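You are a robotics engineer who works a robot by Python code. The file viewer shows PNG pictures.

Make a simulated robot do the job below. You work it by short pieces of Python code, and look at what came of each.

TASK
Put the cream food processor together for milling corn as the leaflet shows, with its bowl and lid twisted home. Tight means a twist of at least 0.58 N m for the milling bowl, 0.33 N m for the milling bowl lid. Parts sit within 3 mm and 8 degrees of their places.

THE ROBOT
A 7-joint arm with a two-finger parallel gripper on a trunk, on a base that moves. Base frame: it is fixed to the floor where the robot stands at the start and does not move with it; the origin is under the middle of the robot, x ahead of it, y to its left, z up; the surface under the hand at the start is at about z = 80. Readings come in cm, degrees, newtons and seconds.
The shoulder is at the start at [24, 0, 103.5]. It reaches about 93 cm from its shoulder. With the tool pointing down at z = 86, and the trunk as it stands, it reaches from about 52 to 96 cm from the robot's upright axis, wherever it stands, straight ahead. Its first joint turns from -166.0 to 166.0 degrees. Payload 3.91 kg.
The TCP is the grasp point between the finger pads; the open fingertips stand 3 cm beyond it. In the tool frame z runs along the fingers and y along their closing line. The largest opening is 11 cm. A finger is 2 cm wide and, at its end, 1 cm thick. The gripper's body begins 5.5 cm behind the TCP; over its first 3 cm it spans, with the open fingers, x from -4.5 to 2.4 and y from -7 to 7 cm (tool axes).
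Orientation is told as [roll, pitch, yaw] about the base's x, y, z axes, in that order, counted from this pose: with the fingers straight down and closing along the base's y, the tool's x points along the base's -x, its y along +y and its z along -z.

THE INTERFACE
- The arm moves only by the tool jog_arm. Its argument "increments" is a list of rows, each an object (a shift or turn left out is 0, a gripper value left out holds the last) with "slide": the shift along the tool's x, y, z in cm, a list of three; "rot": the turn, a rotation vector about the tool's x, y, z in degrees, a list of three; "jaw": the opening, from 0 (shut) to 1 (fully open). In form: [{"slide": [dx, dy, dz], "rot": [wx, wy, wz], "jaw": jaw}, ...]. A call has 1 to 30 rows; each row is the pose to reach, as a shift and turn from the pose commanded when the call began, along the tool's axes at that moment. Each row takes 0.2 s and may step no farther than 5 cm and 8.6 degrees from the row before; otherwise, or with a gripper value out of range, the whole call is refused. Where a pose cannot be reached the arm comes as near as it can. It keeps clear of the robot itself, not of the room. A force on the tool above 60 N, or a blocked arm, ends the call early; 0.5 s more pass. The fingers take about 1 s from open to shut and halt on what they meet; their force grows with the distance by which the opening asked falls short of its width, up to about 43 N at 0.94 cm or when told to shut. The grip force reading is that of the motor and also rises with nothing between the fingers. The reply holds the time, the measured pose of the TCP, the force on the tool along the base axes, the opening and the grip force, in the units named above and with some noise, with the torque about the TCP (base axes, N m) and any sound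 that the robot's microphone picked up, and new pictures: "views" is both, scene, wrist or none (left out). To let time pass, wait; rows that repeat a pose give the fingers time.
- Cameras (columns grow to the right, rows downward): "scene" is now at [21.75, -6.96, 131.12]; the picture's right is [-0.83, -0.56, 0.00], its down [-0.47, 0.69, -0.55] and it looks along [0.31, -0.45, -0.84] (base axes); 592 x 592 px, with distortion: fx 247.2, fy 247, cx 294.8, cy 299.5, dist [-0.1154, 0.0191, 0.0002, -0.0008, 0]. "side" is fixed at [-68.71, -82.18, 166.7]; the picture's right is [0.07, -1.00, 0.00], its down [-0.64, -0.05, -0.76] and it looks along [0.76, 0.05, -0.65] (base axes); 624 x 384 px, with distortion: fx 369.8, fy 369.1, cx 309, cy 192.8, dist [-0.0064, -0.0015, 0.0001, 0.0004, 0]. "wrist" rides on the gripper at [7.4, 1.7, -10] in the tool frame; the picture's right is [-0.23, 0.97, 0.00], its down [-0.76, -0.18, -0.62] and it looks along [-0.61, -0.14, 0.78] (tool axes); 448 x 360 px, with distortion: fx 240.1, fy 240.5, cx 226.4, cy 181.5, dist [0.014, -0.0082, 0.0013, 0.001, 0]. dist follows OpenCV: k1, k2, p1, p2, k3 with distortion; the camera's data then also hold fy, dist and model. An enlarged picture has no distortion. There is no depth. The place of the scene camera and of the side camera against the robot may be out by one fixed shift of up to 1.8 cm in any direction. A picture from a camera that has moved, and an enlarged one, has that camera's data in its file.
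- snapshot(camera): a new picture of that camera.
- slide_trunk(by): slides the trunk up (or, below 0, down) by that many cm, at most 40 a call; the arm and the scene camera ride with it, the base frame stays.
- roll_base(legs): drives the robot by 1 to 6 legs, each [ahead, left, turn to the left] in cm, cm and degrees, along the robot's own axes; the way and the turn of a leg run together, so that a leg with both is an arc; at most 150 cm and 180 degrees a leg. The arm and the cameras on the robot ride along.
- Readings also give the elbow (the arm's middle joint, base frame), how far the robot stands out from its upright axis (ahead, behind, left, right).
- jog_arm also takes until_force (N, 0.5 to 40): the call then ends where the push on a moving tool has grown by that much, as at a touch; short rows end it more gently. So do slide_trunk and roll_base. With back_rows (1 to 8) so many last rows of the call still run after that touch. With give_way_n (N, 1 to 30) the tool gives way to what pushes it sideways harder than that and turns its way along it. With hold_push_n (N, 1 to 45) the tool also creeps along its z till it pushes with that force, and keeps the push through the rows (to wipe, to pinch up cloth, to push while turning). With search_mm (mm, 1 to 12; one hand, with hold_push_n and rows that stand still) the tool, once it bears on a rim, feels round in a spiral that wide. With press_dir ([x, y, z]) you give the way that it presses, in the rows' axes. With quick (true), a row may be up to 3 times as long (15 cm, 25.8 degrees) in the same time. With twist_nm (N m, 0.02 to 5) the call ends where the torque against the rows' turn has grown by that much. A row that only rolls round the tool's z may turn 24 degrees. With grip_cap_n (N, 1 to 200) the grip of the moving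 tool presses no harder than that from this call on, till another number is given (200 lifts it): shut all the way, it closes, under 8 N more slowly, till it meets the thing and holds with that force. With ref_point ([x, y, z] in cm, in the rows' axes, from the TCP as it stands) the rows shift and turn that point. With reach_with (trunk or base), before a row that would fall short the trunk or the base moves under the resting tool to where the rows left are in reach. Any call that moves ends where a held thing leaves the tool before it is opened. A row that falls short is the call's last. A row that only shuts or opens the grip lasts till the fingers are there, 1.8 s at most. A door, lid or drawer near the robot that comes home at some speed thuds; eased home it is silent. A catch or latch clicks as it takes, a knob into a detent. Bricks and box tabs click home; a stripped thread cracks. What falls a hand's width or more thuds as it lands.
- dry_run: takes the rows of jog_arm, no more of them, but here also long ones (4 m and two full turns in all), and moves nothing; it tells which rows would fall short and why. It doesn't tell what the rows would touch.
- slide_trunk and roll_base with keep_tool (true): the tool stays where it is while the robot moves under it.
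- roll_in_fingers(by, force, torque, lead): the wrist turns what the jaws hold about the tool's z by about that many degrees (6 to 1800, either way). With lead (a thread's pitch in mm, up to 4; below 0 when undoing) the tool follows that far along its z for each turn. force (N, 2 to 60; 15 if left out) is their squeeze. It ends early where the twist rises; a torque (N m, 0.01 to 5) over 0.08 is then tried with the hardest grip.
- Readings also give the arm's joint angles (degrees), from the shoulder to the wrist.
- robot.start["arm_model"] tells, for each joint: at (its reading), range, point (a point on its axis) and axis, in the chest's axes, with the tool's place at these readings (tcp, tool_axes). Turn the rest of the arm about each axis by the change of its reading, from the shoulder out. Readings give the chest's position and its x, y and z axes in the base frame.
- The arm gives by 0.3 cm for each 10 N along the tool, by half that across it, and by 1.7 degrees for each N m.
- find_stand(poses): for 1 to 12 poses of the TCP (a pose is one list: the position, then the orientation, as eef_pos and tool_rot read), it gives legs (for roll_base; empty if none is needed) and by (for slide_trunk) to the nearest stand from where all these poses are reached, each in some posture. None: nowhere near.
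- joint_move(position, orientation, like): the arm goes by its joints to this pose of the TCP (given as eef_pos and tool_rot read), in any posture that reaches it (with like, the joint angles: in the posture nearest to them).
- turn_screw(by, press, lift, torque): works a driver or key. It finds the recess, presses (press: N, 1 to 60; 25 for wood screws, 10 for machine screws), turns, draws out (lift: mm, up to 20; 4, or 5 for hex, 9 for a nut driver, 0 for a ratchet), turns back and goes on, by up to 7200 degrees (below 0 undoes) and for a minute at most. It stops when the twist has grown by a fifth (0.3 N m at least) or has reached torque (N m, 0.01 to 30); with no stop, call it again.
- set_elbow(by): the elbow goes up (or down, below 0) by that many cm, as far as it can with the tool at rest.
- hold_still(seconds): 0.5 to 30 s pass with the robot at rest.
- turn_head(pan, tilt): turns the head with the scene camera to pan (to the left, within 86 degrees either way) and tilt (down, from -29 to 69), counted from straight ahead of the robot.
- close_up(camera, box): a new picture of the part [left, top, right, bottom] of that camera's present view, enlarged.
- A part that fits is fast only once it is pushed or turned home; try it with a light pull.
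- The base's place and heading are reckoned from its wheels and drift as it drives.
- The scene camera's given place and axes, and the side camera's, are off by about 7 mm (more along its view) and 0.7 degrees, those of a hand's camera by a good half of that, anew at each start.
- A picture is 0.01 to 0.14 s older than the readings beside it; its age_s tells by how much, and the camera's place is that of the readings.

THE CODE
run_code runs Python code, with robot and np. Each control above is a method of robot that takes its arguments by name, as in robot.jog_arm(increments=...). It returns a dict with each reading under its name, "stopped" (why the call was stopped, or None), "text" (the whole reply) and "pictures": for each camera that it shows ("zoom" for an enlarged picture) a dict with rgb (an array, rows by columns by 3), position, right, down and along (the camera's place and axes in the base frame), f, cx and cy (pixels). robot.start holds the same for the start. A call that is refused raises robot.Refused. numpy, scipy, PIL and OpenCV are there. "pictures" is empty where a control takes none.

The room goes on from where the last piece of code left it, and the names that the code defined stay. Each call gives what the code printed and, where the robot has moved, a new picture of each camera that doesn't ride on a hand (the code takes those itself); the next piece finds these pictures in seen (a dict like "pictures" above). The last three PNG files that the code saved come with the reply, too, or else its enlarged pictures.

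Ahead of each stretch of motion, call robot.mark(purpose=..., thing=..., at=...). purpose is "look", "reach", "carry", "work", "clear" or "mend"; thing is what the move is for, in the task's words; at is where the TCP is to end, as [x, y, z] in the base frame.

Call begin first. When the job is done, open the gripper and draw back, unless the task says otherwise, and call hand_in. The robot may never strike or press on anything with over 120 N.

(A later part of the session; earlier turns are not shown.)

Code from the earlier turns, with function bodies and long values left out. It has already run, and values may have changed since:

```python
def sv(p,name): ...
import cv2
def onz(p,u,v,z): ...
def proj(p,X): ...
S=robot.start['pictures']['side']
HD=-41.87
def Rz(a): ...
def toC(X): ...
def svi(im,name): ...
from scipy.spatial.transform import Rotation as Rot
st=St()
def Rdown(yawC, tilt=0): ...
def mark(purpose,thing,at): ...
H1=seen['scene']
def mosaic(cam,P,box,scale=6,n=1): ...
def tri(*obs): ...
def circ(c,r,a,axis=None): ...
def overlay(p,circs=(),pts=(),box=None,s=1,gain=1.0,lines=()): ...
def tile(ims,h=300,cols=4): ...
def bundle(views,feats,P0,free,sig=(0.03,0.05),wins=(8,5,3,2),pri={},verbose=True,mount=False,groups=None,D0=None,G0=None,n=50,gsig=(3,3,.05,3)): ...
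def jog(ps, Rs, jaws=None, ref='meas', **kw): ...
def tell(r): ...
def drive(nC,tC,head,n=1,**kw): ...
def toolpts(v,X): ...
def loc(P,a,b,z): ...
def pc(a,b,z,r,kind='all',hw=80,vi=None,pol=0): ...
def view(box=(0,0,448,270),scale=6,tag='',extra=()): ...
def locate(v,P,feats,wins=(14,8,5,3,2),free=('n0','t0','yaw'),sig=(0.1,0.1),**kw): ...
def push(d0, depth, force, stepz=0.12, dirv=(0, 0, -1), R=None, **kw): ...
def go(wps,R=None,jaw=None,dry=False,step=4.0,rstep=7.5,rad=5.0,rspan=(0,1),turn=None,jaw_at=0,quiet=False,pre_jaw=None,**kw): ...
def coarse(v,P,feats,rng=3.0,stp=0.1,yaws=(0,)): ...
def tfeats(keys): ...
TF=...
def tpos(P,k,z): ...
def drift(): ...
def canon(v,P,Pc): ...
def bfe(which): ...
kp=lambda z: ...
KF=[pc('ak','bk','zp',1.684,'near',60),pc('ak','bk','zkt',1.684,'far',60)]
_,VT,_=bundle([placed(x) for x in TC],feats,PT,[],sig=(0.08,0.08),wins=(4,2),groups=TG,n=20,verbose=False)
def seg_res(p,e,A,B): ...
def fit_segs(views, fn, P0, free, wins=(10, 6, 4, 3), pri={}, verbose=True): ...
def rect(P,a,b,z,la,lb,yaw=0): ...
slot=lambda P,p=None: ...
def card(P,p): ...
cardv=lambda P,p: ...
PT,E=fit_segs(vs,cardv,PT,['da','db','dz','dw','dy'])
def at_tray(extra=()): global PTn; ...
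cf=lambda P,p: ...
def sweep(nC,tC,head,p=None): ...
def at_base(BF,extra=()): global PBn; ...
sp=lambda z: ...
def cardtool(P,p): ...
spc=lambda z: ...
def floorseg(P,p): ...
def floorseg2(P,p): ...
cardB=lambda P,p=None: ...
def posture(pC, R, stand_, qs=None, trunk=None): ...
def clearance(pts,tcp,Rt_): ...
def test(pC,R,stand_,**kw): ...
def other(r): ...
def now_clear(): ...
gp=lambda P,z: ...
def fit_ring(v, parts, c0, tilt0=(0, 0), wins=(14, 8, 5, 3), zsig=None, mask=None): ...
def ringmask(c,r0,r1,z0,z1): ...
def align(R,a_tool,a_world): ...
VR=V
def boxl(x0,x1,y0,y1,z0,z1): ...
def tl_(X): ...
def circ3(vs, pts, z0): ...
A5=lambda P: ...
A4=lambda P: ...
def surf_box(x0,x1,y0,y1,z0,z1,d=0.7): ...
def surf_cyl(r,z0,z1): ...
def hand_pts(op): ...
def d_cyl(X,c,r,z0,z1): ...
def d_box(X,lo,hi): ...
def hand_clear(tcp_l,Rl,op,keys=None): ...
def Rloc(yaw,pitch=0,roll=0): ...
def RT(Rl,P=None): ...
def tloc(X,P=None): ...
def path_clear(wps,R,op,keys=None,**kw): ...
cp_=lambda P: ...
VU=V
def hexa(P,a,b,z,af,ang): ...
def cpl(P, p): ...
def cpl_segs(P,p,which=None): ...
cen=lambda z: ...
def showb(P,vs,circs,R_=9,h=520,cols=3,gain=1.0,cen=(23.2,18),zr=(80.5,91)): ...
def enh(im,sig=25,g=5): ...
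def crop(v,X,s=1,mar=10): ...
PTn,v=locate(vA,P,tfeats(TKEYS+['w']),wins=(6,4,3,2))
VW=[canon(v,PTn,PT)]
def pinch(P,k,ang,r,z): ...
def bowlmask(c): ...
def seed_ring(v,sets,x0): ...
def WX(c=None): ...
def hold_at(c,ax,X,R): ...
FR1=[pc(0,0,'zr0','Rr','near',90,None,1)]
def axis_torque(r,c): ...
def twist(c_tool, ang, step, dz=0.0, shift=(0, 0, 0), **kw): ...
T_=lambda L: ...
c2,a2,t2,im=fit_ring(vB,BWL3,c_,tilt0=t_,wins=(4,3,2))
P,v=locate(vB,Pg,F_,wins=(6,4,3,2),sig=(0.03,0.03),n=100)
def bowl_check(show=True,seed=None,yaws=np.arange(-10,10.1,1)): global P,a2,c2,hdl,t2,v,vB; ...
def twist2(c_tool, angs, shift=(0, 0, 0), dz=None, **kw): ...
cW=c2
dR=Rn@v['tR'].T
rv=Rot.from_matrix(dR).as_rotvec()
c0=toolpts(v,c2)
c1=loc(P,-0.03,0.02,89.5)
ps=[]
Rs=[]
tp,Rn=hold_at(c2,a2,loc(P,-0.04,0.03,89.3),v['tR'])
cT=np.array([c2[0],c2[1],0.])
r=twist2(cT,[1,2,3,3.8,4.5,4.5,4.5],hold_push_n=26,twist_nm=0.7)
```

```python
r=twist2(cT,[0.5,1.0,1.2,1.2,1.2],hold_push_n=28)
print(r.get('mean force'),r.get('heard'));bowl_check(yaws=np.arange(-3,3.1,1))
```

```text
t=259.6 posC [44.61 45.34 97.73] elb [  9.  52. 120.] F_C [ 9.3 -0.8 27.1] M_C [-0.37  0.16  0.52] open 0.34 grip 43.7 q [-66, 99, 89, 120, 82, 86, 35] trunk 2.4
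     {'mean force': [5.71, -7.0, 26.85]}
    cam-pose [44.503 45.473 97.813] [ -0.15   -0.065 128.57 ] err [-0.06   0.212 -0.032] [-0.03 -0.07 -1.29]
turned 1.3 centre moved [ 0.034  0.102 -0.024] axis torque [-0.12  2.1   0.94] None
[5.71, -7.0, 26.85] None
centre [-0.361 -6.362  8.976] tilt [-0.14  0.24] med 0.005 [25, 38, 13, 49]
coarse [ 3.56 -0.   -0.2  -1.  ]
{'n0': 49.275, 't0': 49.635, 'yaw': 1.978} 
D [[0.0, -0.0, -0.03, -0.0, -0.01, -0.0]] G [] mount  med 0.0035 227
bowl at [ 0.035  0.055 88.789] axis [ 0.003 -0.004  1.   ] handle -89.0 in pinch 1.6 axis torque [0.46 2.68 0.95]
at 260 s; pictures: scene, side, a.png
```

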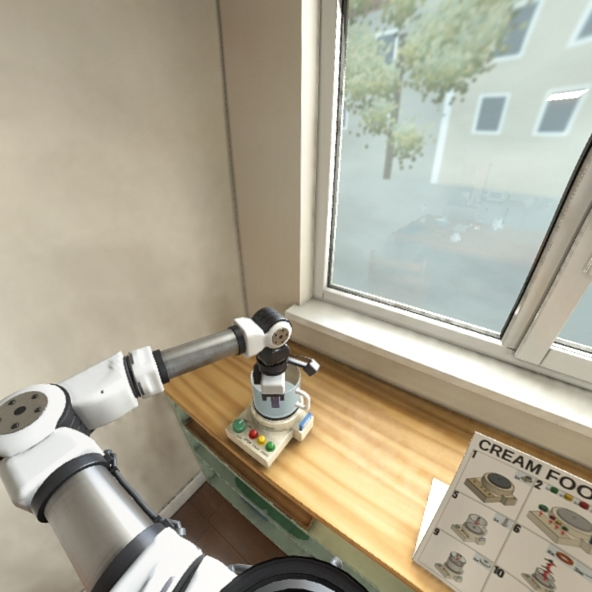

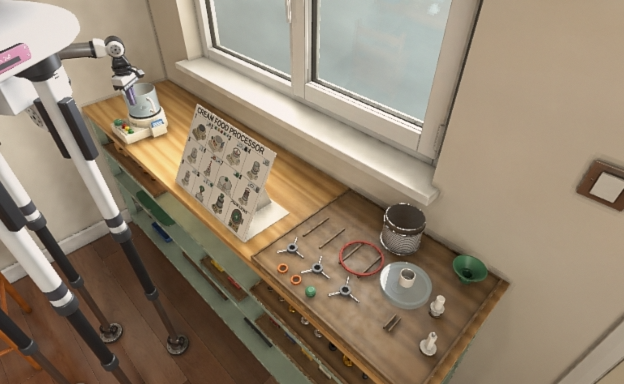

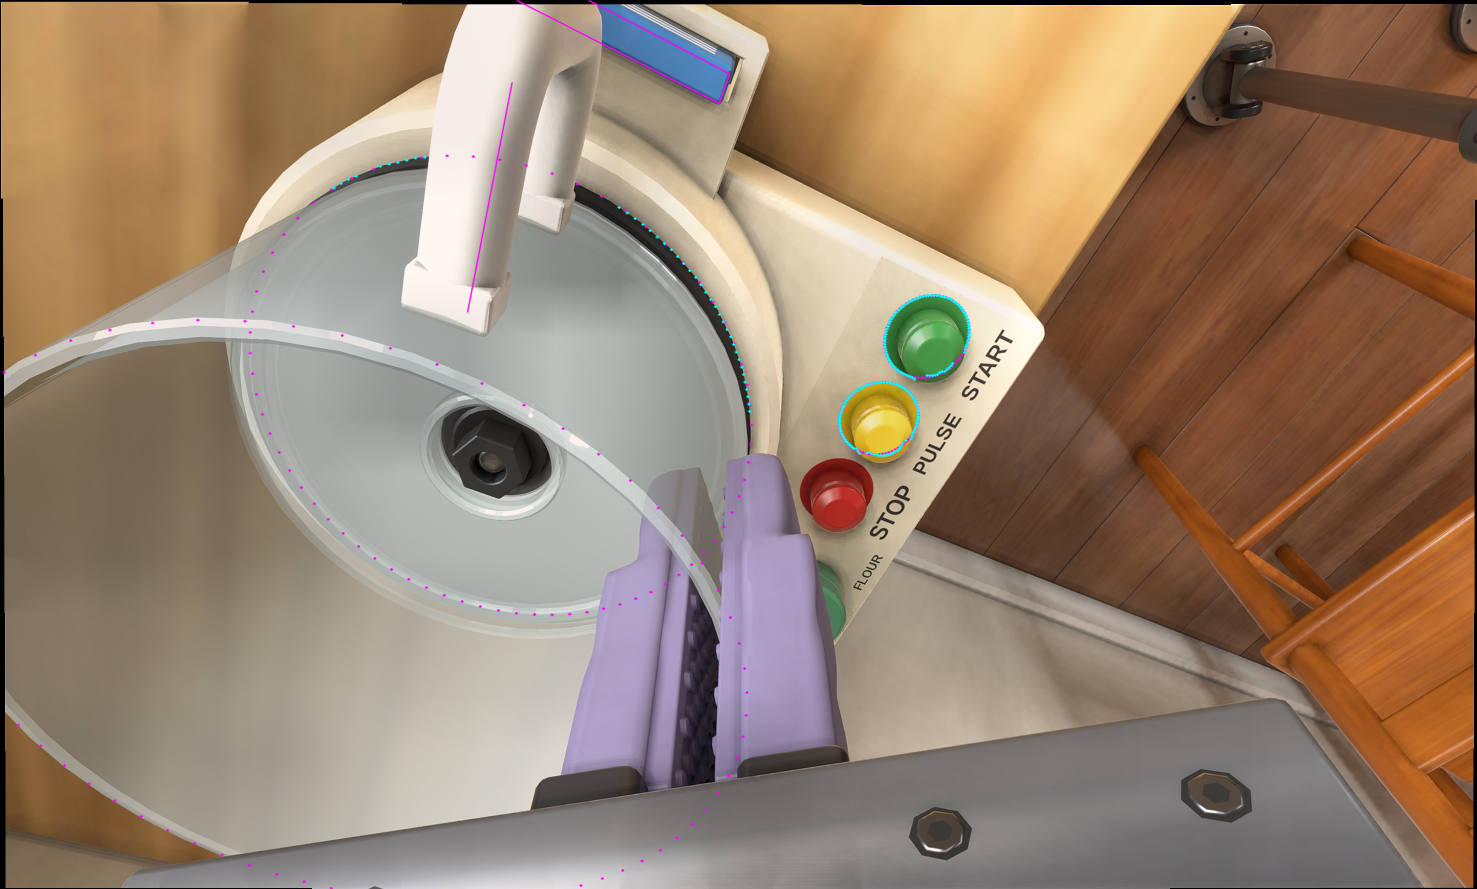

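```python
PBn=P
allT=VR+VU[4:]+VW+VT
ims=[];SV=[]
for i,v_ in enumerate(allT):
    X=np.vstack([circ(loc(PT,-1,-23.6,z),2.8,np.arange(0,360,30)) for z in(80.5,90.5)])
    if ((X-v_['position'])@v_['along']).min()<1: continue
    uv=proj(v_,X);H_,W_=v_['rgb'].shape[:2];c=proj(v_,loc(PT,-1,-23.6,85))
    if 0<c[0]<W_ and 0<c[1]<H_:
        im=crop(v_,X,2);ims.append(im);SV.append(i);print(i,tloc(v_['position'],PT).round(1),im.shape)
u=proj(S,loc(PT,-1,-23.6,85));zs=mosaic('side',seen['side'],[u[0]-18,u[1]-22,u[0]+18,u[1]+22],scale=12,n=3);ims.append(zs['rgb'])
t_=tile(ims,h=440,cols=4);print(t_.shape);svi(cv2.resize(t_,None,fx=min(1,1600/t_.shape[1]),fy=min(1,1600/t_.shape[1])),'a.png')
```

```text
0 [-15.  -13.9 114.3] (502, 632, 3)
2 [-16.8  -7.2 123. ] (720, 648, 3)
3 [-13.5  -0.4 122.2] (744, 850, 3)
4 [-15.1   1.4 122.2] (764, 976, 3)
10 [ 21.5   3.5 128.5] (646, 850, 3)
11 [-15.  -13.9 114.2] (502, 632, 3)
14 [-16.9  -7.2 122.9] (720, 646, 3)
15 [-17.6 -10.6  98.3] (948, 1368, 3)
17 [-13.5  -0.4 122.2] (744, 852, 3)
18 [-17.5  -5.3  98.5] (938, 1290, 3)
20 [-15.1   1.4 122.2] (764, 976, 3)
(1320, 2159, 3)
at 260 s; pictures: a.png
```

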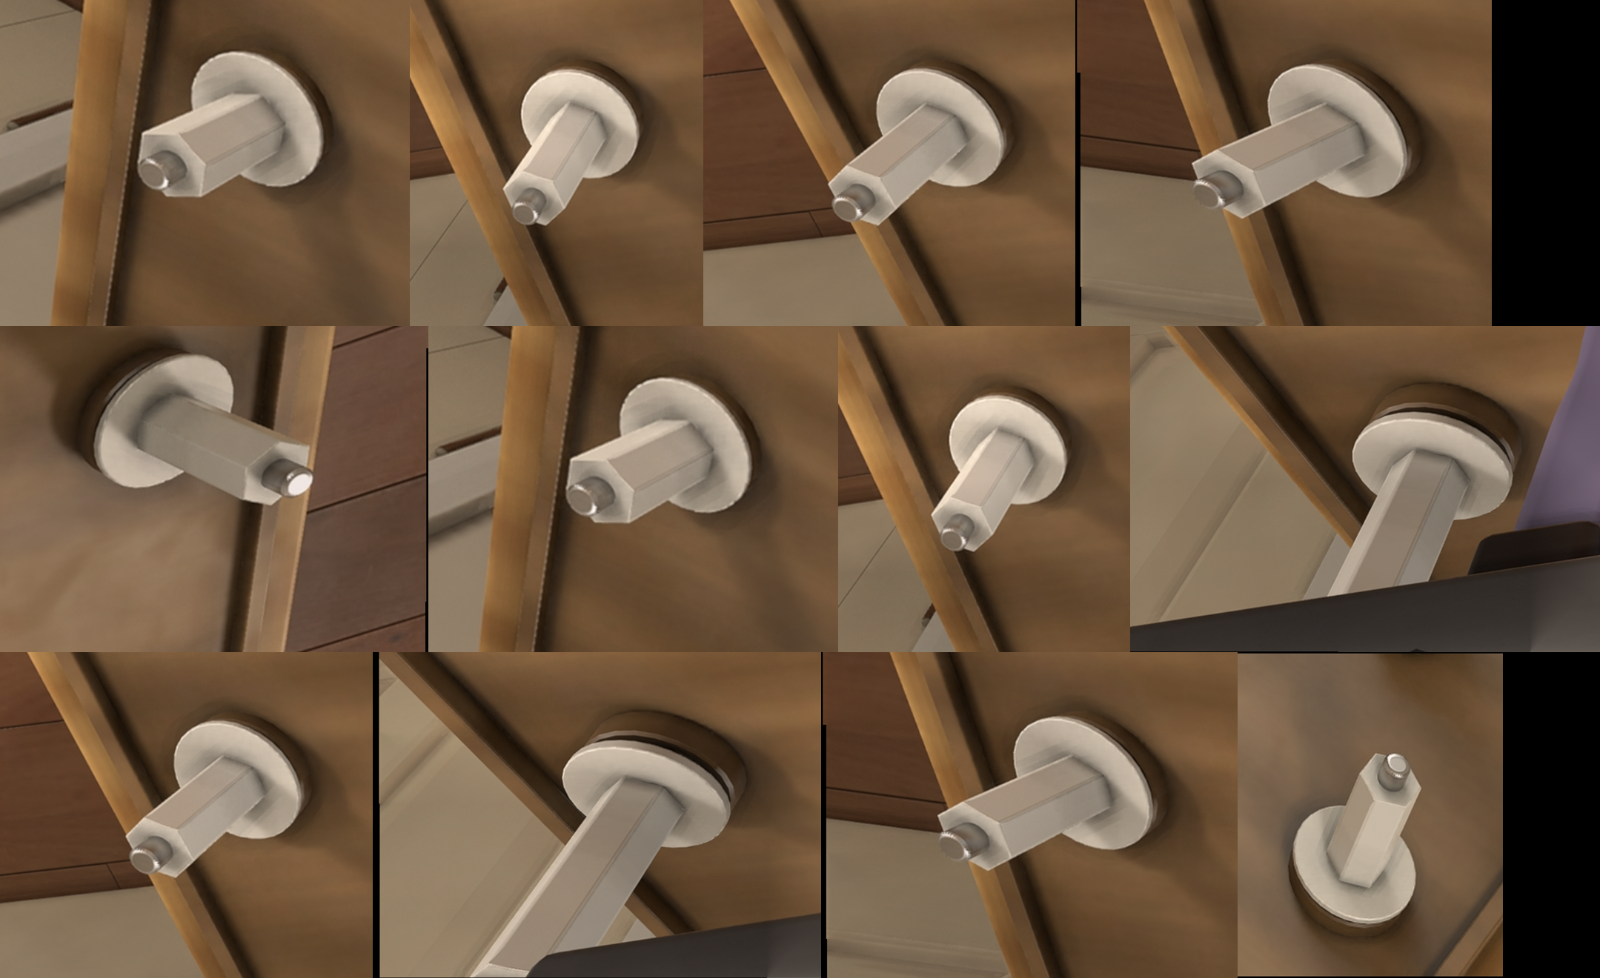

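```python
vsS=[allT[i] for i in(0,3,4,10,18)]
# hand-picked from the tile picture: tip centre and flange centre
def tilept(i,k,x,y):
    v_=allT[i];X=np.vstack([circ(loc(PT,-1,-23.6,z),2.8,np.arange(0,360,30)) for z in(80.5,90.5)]);uv=proj(v_,X);l,t=int(max(0,uv[:,0].min()-10)),int(max(0,uv[:,1].min()-10))
    s=ims[k].shape[0]/2/(440*1600/2159);return (v_,(l+x*s,t+y*s))
X,e=tri(tilept(0,0,157,172),tilept(3,2,846-703,208),tilept(4,3,1210-1076,193),tilept(10,4,299,483-326));print('tip',tloc(X,PT),e)
X,e=tri(tilept(0,0,257,119),tilept(3,2,941-703,127),tilept(4,3,1338-1076,131),tilept(10,4,166,421-326));print('flange',tloc(X,PT),e)
X,e=tri(tilept(0,0,171,164),tilept(3,2,861-703,197),tilept(4,3,1226-1076,187),tilept(10,4,278,473-326));print('hex top',tloc(X,PT),e)
```

```text
tip [ -0.56  -24.462  88.092] [0.05, 0.03, 0.04, 0.06]
flange [ -0.546 -24.523  81.919] [0.01, 0.06, 0.01, 0.06]
hex top [ -0.518 -24.479  87.292] [0.05, 0.02, 0.05, 0.0]
at 260 s; pictures: none, as the robot has not moved
```

```python
Pp=dict(PT,pa=-0.54,pb=-24.5,pz=81.92,pr=1.85,pzh=87.3,paf=1.6,pang=1.6,pzt=88.1,prt=0.4)
Fp=[pc('pa','pb','pz','pr','far',100),pc('pa','pb','pz','pr','near',80)]
Pp,Vp,Ep=bundle(vsS,Fp,Pp,['pa','pb','pz','pr'],sig=(0.03,0.05),wins=(6,4,3,2),n=60)
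def spin_segs(P,p):
    S_=hexa(P,P['pa'],P['pb'],P['pzh'],P['paf'],P['pang']);B_=hexa(P,P['pa'],P['pb'],P['pz']+0.8,P['paf'],P['pang'])
    cam=p['position']-tpos(P,'p',85)
    return S_+[(A,B) for (A,_),(B,_) in zip(S_,B_) if (A-tpos(P,'p',P['pzh']))[:2]@cam[:2]>-0.35*np.linalg.norm(cam[:2])]
Vq=[dict(x,mask=None) for x in Vp[:4]]
Pp2,Es=fit_segs(Vq,spin_segs,Pp,['pzh','paf','pang'],wins=(8,5,3))
ims=[]
for v_,E_ in zip(Vp,Es+[[]]):
    X=np.vstack([circ(loc(PT,-0.54,-24.5,z),2.3,np.arange(0,360,30)) for z in(80.5,88.5)]);uv=proj(v_,X);b=[*(uv.min(0)),*(uv.max(0))]
    ims.append(overlay(v_,[Fp[0][0](Pp2),(tpos(Pp2,'p',88.1),0.4),(tpos(Pp2,'p',80.8),1.75)],lines=[np.array(s) for s in spin_segs(Pp2,v_)],box=b,s=2.5,gain=1.2))
t_=tile(ims,h=520,cols=3);svi(cv2.resize(t_,None,fx=min(1,1600/t_.shape[1]),fy=min(1,1600/t_.shape[1])),'a.png')
```

```text
{'pa': -0.522, 'pb': -24.534, 'pz': 81.904, 'pr': 1.902} 
D [[-0.03, -0.0, -0.03, 0.02, 0.03, -0.02], [-0.01, 0.02, -0.01, 0.04, 0.0, -0.02], [-0.0, 0.02, -0.01, 0.04, 0.0, -0.02], [0.02, -0.01, -0.01, -0.01, -0.05, 0.03], [0.02, -0.03, 0.06, -0.05, 0.01, 0.03]] G [] mount  med 0.009 507
Traceback (most recent call last):
  File "code145", line 9, in <module>
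    Pp2,Es=fit_segs(Vq,spin_segs,Pp,['pzh','paf','pang'],wins=(8,5,3))
           ~~~~~~~~^^^^^^^^^^^^^^^^^^^^^^^^^^^^^^^^^^^^^^^^^^^^^^^^^^^
  File "code59", line 16, in fit_segs
    s=least_squares(f,[P[k] for k in free],loss='cauchy',f_scale=0.8);P.update(zip(free,s.x))
ValueError: could not broadcast input array from shape (509,) into shape (523,)
at 260 s; pictures: none, as the robot has not moved
```

```python
def spin_segs(P,p):
    S_=hexa(P,P['pa'],P['pb'],P['pzh'],P['paf'],P['pang']);B_=hexa(P,P['pa'],P['pb'],P['pz']+0.8,P['paf'],P['pang'])
    cam=tloc(p['position'],P)[:2]-np.round([P['pa'],P['pb']]);ca=np.round(np.degrees(np.arctan2(cam[1],cam[0]))/5)*5
    return S_+[(S_[i][0],B_[i][0]) for i in range(6) if np.cos(np.radians(60*i-ca))>-0.45]
Pp2,Es=fit_segs(Vq,spin_segs,Pp,['pzh','paf','pang'],wins=(8,5,3))
ims=[]
for v_,E_ in zip(Vp,Es+[[]]):
    X=np.vstack([circ(loc(PT,-0.54,-24.5,z),2.3,np.arange(0,360,30)) for z in(80.5,88.5)]);uv=proj(v_,X);b=[*(uv.min(0)),*(uv.max(0))]
    ims.append(overlay(v_,[Fp[0][0](Pp2),(tpos(Pp2,'p',88.1),0.4),(tpos(Pp2,'p',80.8),1.75)],lines=[np.array(s) for s in spin_segs(Pp2,v_)],box=b,s=2.5,gain=1.2))
t_=tile(ims,h=520,cols=3);svi(cv2.resize(t_,None,fx=min(1,1600/t_.shape[1]),fy=min(1,1600/t_.shape[1])),'a.png')
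sc=seen['scene'];Lz=mosaic('scene',sc,[425,485,592,592],scale=8,n=2);sv(Lz,'b.png')
```

```text
{'pzh': 87.075, 'paf': 1.608, 'pang': 0.325} med px 0.47 521
at 260 s; pictures: a.png, b.png
```

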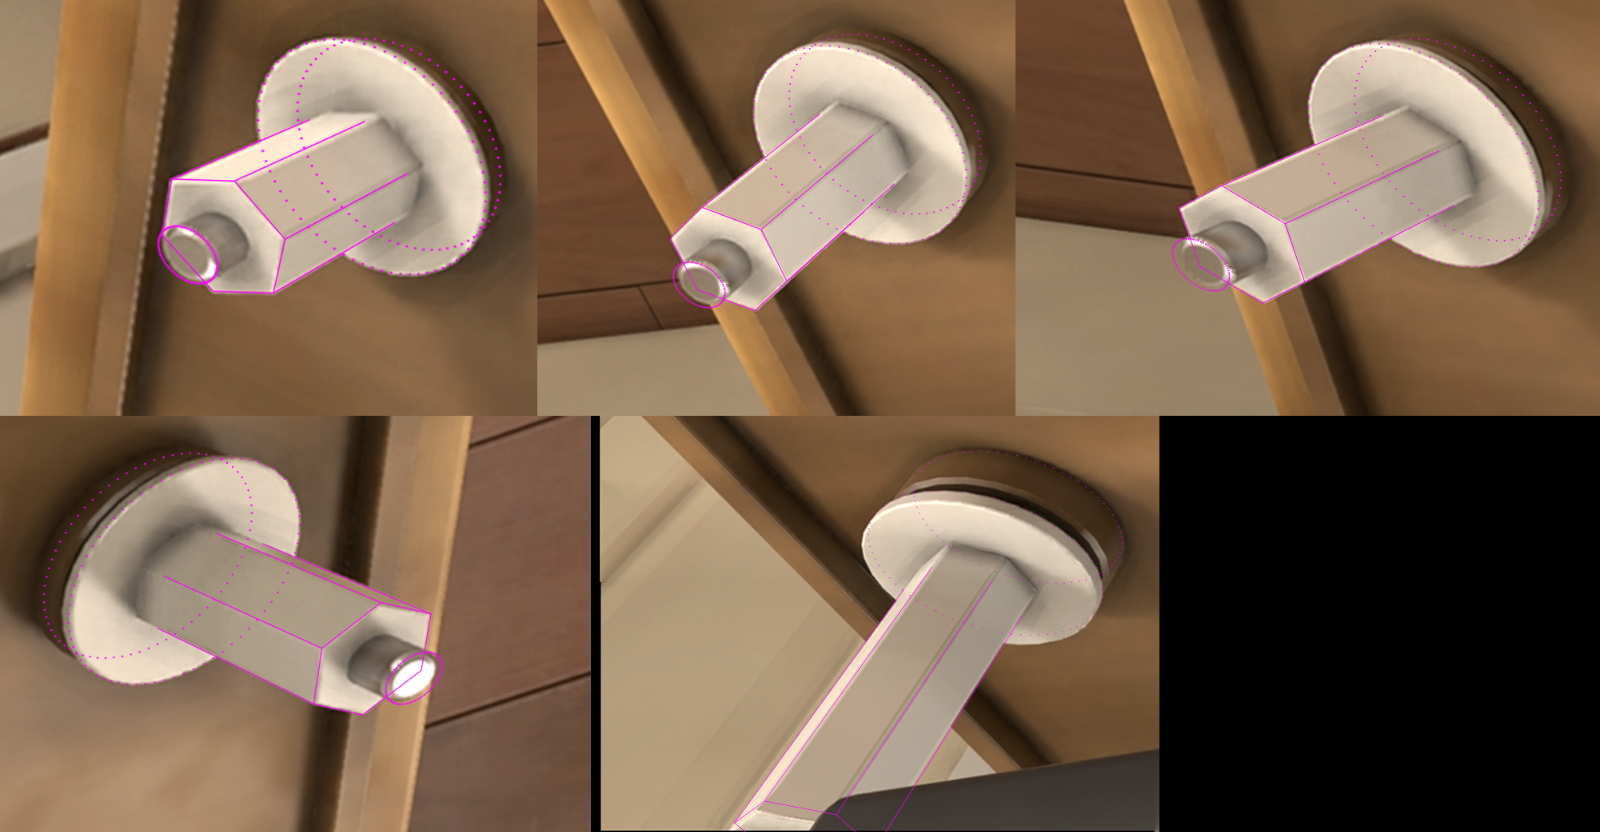

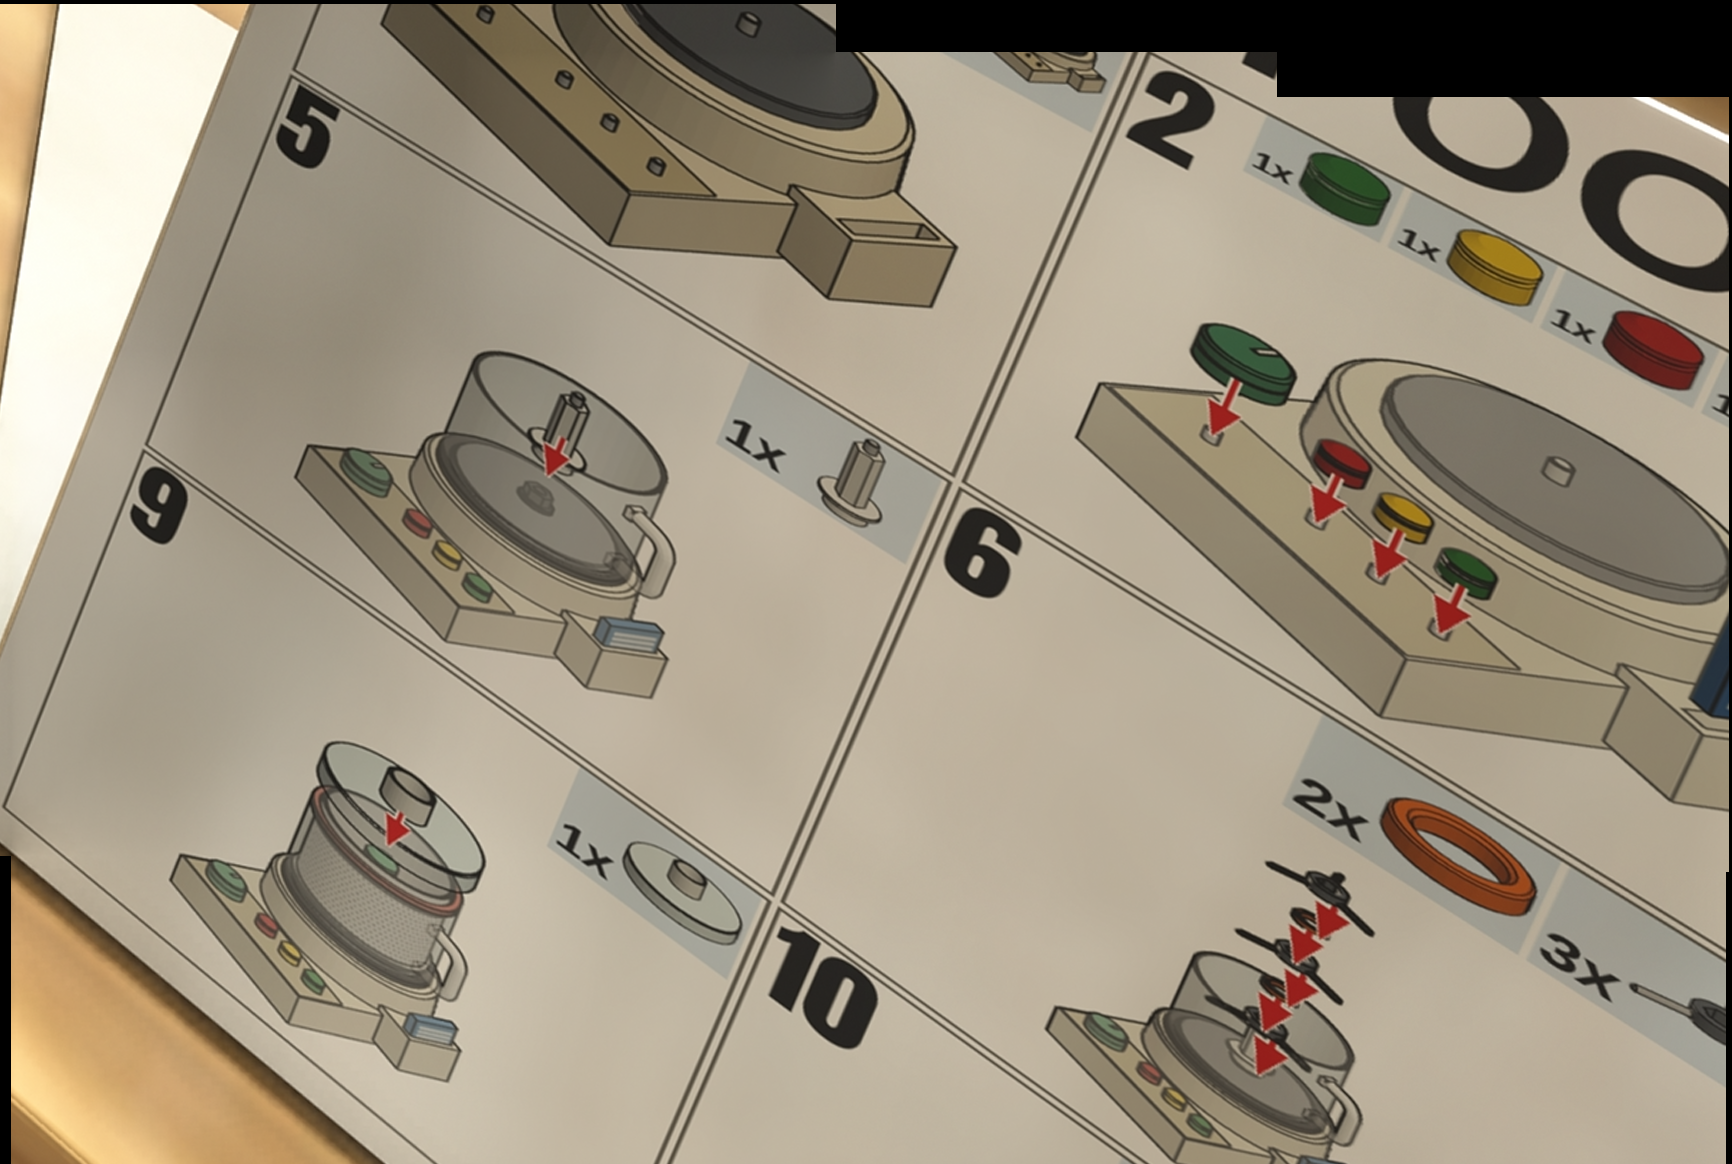

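```python
for k in('pa','pb','pz','pr','pzh','paf','pang','pzt','prt'): PT[k]=PTn[k]=Pp2[k]
TF['p']=[pc('pa','pb','pz','pr','far',100),pc('pa','pb','pz','pr','near',80)]
def after_drive(pC,yawC,to):
    # the pose to take now so that the TCP is at pC (canonical counter coordinates) and yawC after driving to the stand 'to'
    rl=Rz(-(to[2]-HD))[:2,:2]@(np.array(pC[:2])-to[:2]);xy=st.base[:2]+Rz(st.base[2])[:2,:2]@rl
    return np.r_[xy,pC[2]],yawC+st.base[2]-to[2]-PTn['yaw']
to=(-3,-45,-85);test([54.5,-96.5,87],Rdown(61),to,qs=np.array(st.q))
top,yw=after_drive([54.0,-95.5,112.5],62,to);print(toC(top),yw)
mark('clear','milling bowl',top)
# the arm's aim lies below and ahead of the hand: unload first
up=st.R.T@np.array([0,0,1.])
r=robot.jog_arm(increments=[{'slide':[float(x) for x in up*0.7],'rot':[float(x) for x in up*1.2]}]+[{'slide':[float(x) for x in up*0.8],'rot':[float(x) for x in up*1.2],'jaw':3.2/11}]*3);other(r);st.cp,st.cR=st.p.copy(),st.R.copy()
r=go([st.cp+[0,0,6],top],Rdown(yw),rspan=(0.3,1))
sweep(*to)
```

```text
(-3, -45, -85) q [-49, 89, 99, 95, 92, 81, 30] err 0.00 elbow [ 51. -61. 113.] {'upper': 18.0, 'fore': 19.0, 'hand': 49.9, 'cam': 60.0}
[ 54.099  50.195 112.5  ] 141.69965335531134
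t=261.1 posC [44.24 45.39 97.27] elb [  9.  52. 120.] F_C [ 0.9  0.2 -0.1] M_C [ 0.03 -0.02  0.  ] open 3.16 grip 0.1 q [-67, 99, 89, 121, 82, 86, 35] trunk 2.4
     {'mean force': [-0.03, 0.01, 0.16]}
    cam-pose [44.157 45.496 97.374] [ -0.102  -0.006 129.065] err [-0.346  0.024 -0.439] [-0.06  0.05  0.5 ]
t=262.9 posC [ 54.16  50.19 112.45] elb [ 19.  51. 127.] F_C [-0.1  0.4 -0.4] M_C [0.02 0.02 0.  ] open 3.16 grip 0.0 q [-51, 110, 81, 91, 70, 98, 33] trunk 2.4
    cam-pose [ 54.202  50.377 112.641] [  0.073  -0.024 141.642] err [0.103 0.182 0.141] [ 0.01  0.08 -0.06]
swing: max n 81.4, nearest to leaflet top 18.0, end [ 54.9 -94.5]
at 263 s; pictures: scene, side
```

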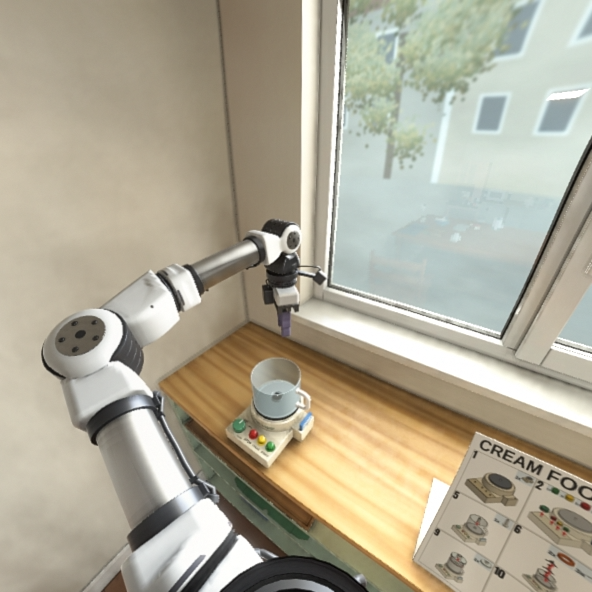

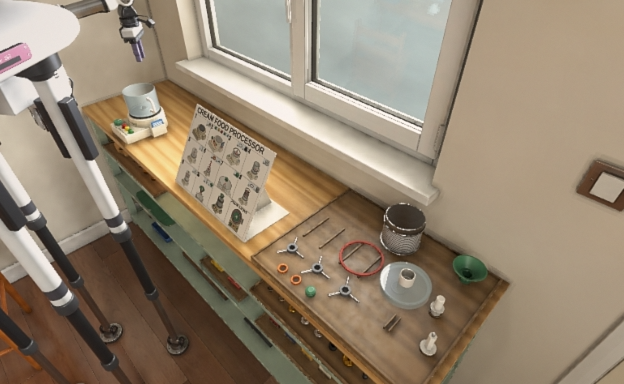

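```python
vB=view();BF=bfe('')+KF
P=coarse(vB,PBn,BF);P,v=locate(vB,P,BF,wins=(6,4,3,2));VBW=[(v,P)]
svi(overlay(v,[f[0](P) for f in BF]+[(loc(P,0,0,98.0),6.53)],v['E'],s=0.5),'a.png')
svi(tile([H1['rgb'],seen['scene']['rgb']],h=780,cols=2),'b.png')
```

```text
coarse [ 2.93 -1.9  -1.7   0.  ]
{'n0': 47.371, 't0': 47.8, 'yaw': 0.822} 
D [[0.0, 0.0, -0.01, -0.0, -0.0, 0.0]] G [] mount  med 0.038 125
at 263 s; pictures: a.png, b.png
```

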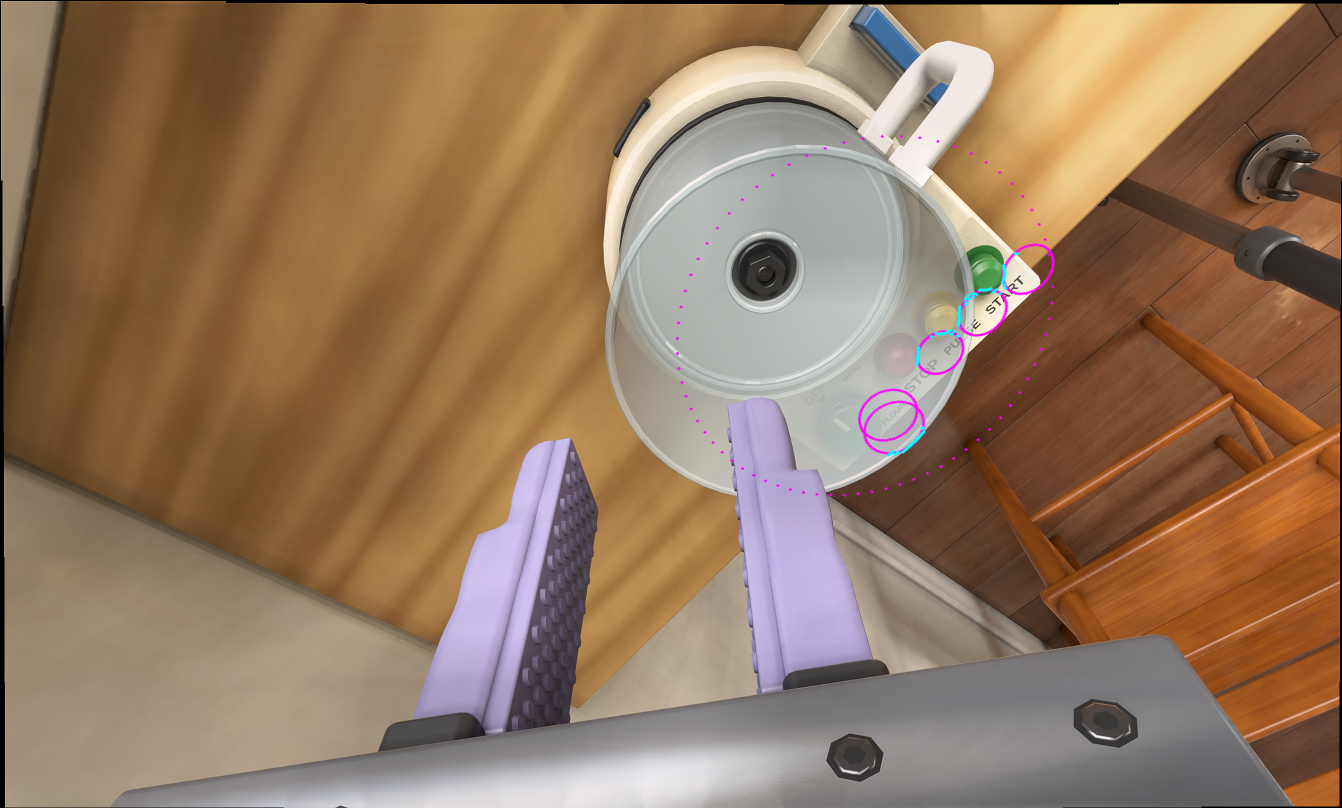

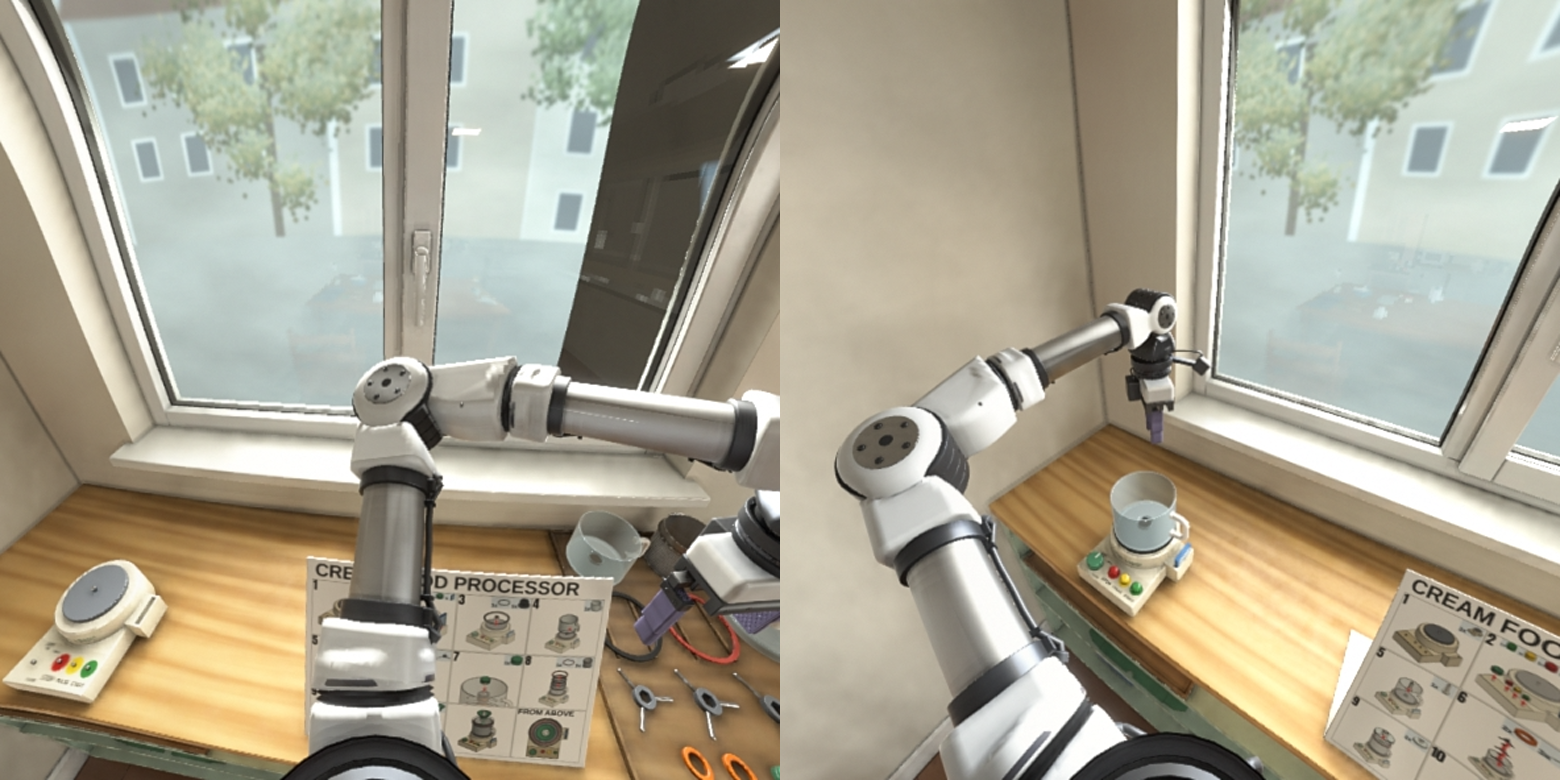

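```python
print(toC(onz(H1,220*592/780,432*592/780,97.8)),toC(onz(H1,600*592/780,452*592/780,97.8)))
PBn.update(zw=97.97,rwo=6.53,rwi=6.27)
FW=[pc(0,0,'zw','rwo','all'),pc(0,0,'zw','rwi','all')]
BF=FW+FR1+[pc('ad','bg','zp','rd','near',100)]
P=coarse(vB,PBn,BF,rng=0.6);P,v=locate(vB,P,BF,wins=(5,4,3,2),free=('n0','t0','yaw','zw'),sig=(0.03,0.05),n=90);VBW=[(v,P)]
Pq=dict(P,ha=0.,hb=0.,hang=0.,haf=1.59)
vg_=dict(v,mask=None);vg_['rgb']=cv2.convertScaleAbs(v['rgb'],alpha=3);vg_.pop('_s',None)
Ph,Eh=fit_segs([vg_],lambda P,p:hexa(P,P['ha'],P['hb'],90.12,P['haf'],P['hang']),Pq,['ha','hb','hang'],wins=(6,4,3))
hl=np.array([loc(P,0,-r_,96.3) for r_ in(6.5,9.5)])
svi(overlay(v,[f[0](P) for f in BF]+[(loc(P,0,0,89.9),1.5),(loc(P,0,0,89.9),1.75)],v['E'],box=[1150,0,2150,1030],s=1.4,lines=[hl]+[np.array(s) for s in hexa(Ph,Ph['ha'],Ph['hb'],90.12,1.59,Ph['hang'])]),'a.png')
```

```text
[95.366 41.433 97.8  ] [ 98.163 -55.077  97.8  ]
coarse [ 4.57 -0.   -0.    0.  ]
{'n0': 49.245, 't0': 49.583, 'yaw': 1.775, 'zw': 97.944} 
D [[0.0, 0.0, -0.02, -0.0, 0.03, 0.0]] G [] mount  med 0.0152 326
{'ha': 0.015, 'hb': -0.005, 'hang': 0.241} med px 0.44 87
at 263 s; pictures: a.png
```

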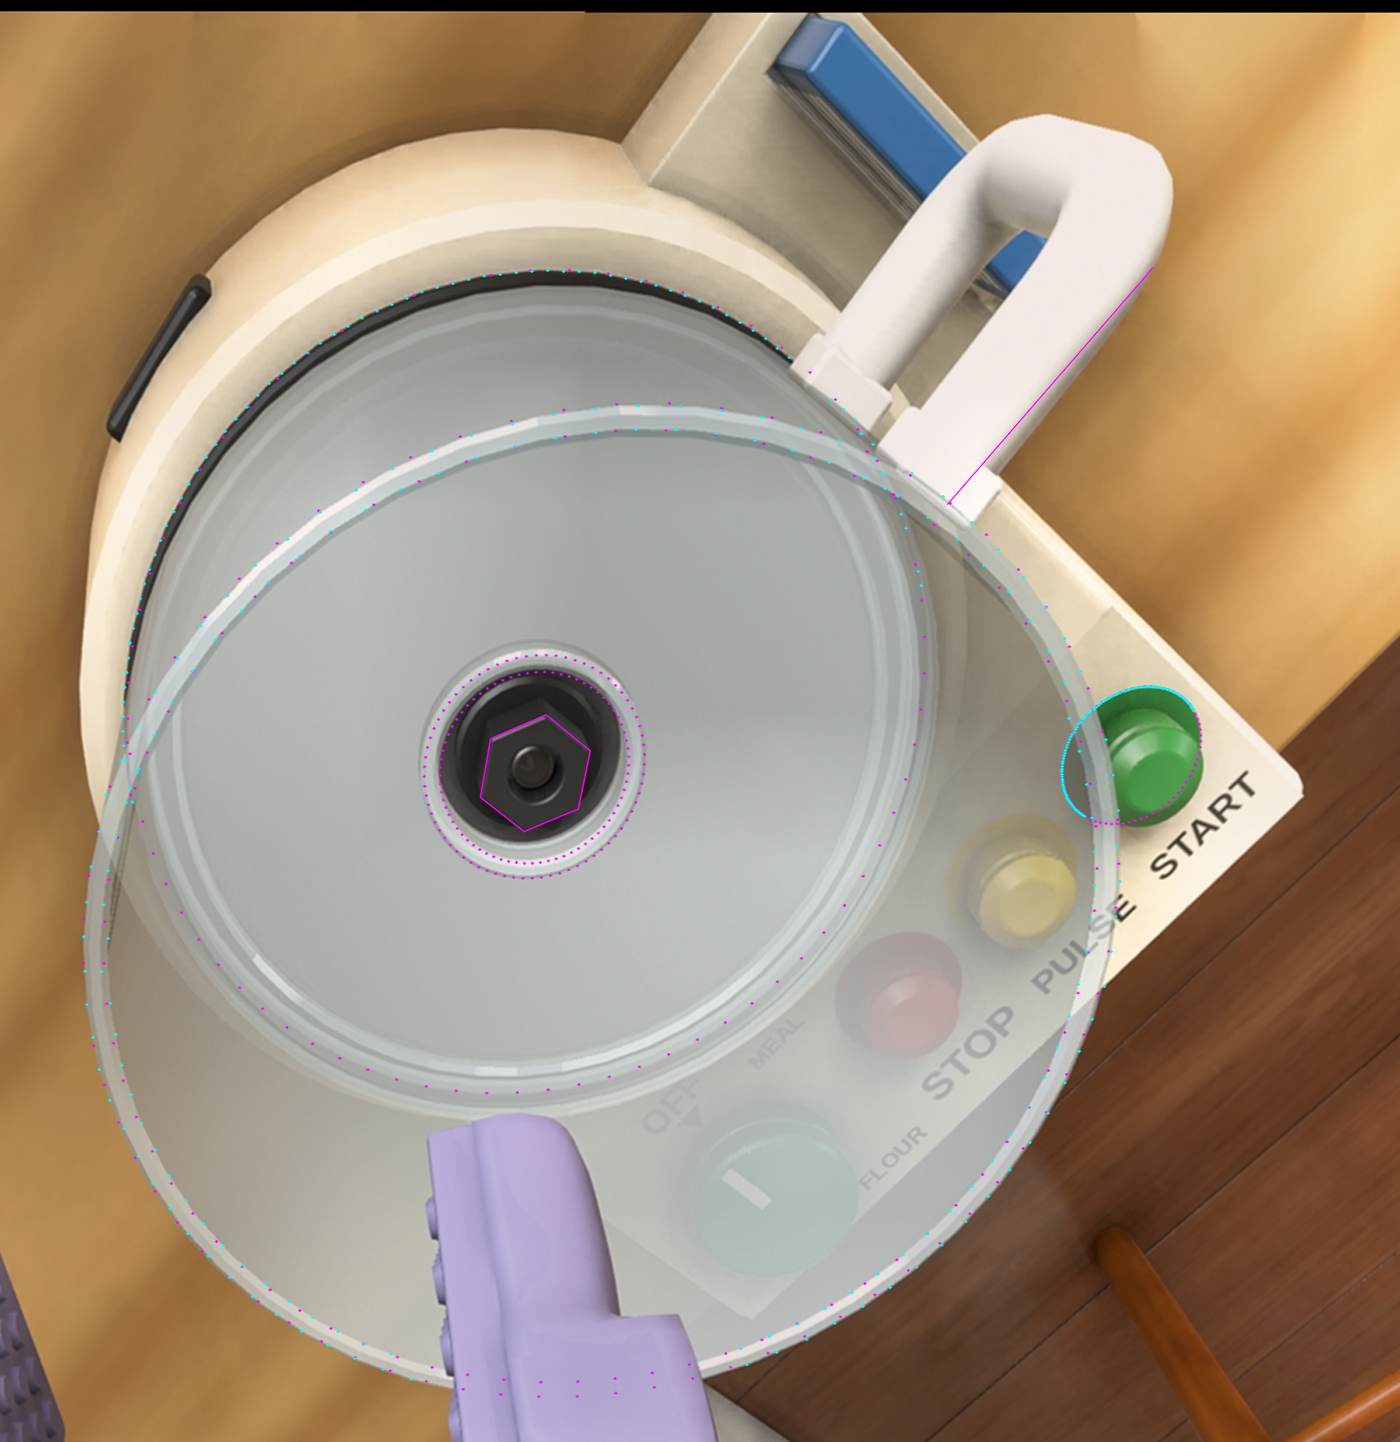

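```python
PBn=P
def stand2(nC,tC,head,n=2):
    d=drift();return drive(nC+d[0],tC+d[1],head+PTn['yaw'],n=n)
mark('reach','spindle',tpos(PTn,'p',87))
r=stand2(*to)
TKEYS=['c','s1','s2','h1','h2','h3','rr','rri','p']
vA=view();P=coarse(vA,PTn,tfeats(TKEYS));PTn,v=locate(vA,P,tfeats(TKEYS),wins=(6,4,3,2));VW.append(canon(v,PTn,PT))
svi(overlay(v,[f[0](PTn) for f in tfeats(TKEYS)],v['E'],s=0.55),'a.png');now_clear()
```

```text
t=267.4 posC [ 53.19 -92.22 112.48] elb [ 47. -57. 127.] F_C [ 0.4 -0.  -0.8] M_C [-0.06  0.01  0.02] open 3.16 grip 0.1 q [-51, 110, 81, 91, 70, 98, 33] trunk 2.4
    cam-pose [ 53.062 -92.218 112.59 ] [ 0.005 -0.076 61.968] err [ 0.197 -0.069  0.141] [ 0.08  0.   -0.06]
baseC [ -4.462 -42.621] -84.0
coarse [ 3.26 -0.2   0.1   0.  ]
{'n0': 52.752, 't0': -69.571, 'yaw': 0.786} 
D [[-0.0, -0.0, 0.15, -0.08, 0.04, -0.0]] G [] mount  med 0.0082 597
clear {'upper': 24.0, 'fore': 25.0, 'hand': 49.4, 'cam': 61.0}
at 267 s; pictures: scene, side, a.png
```

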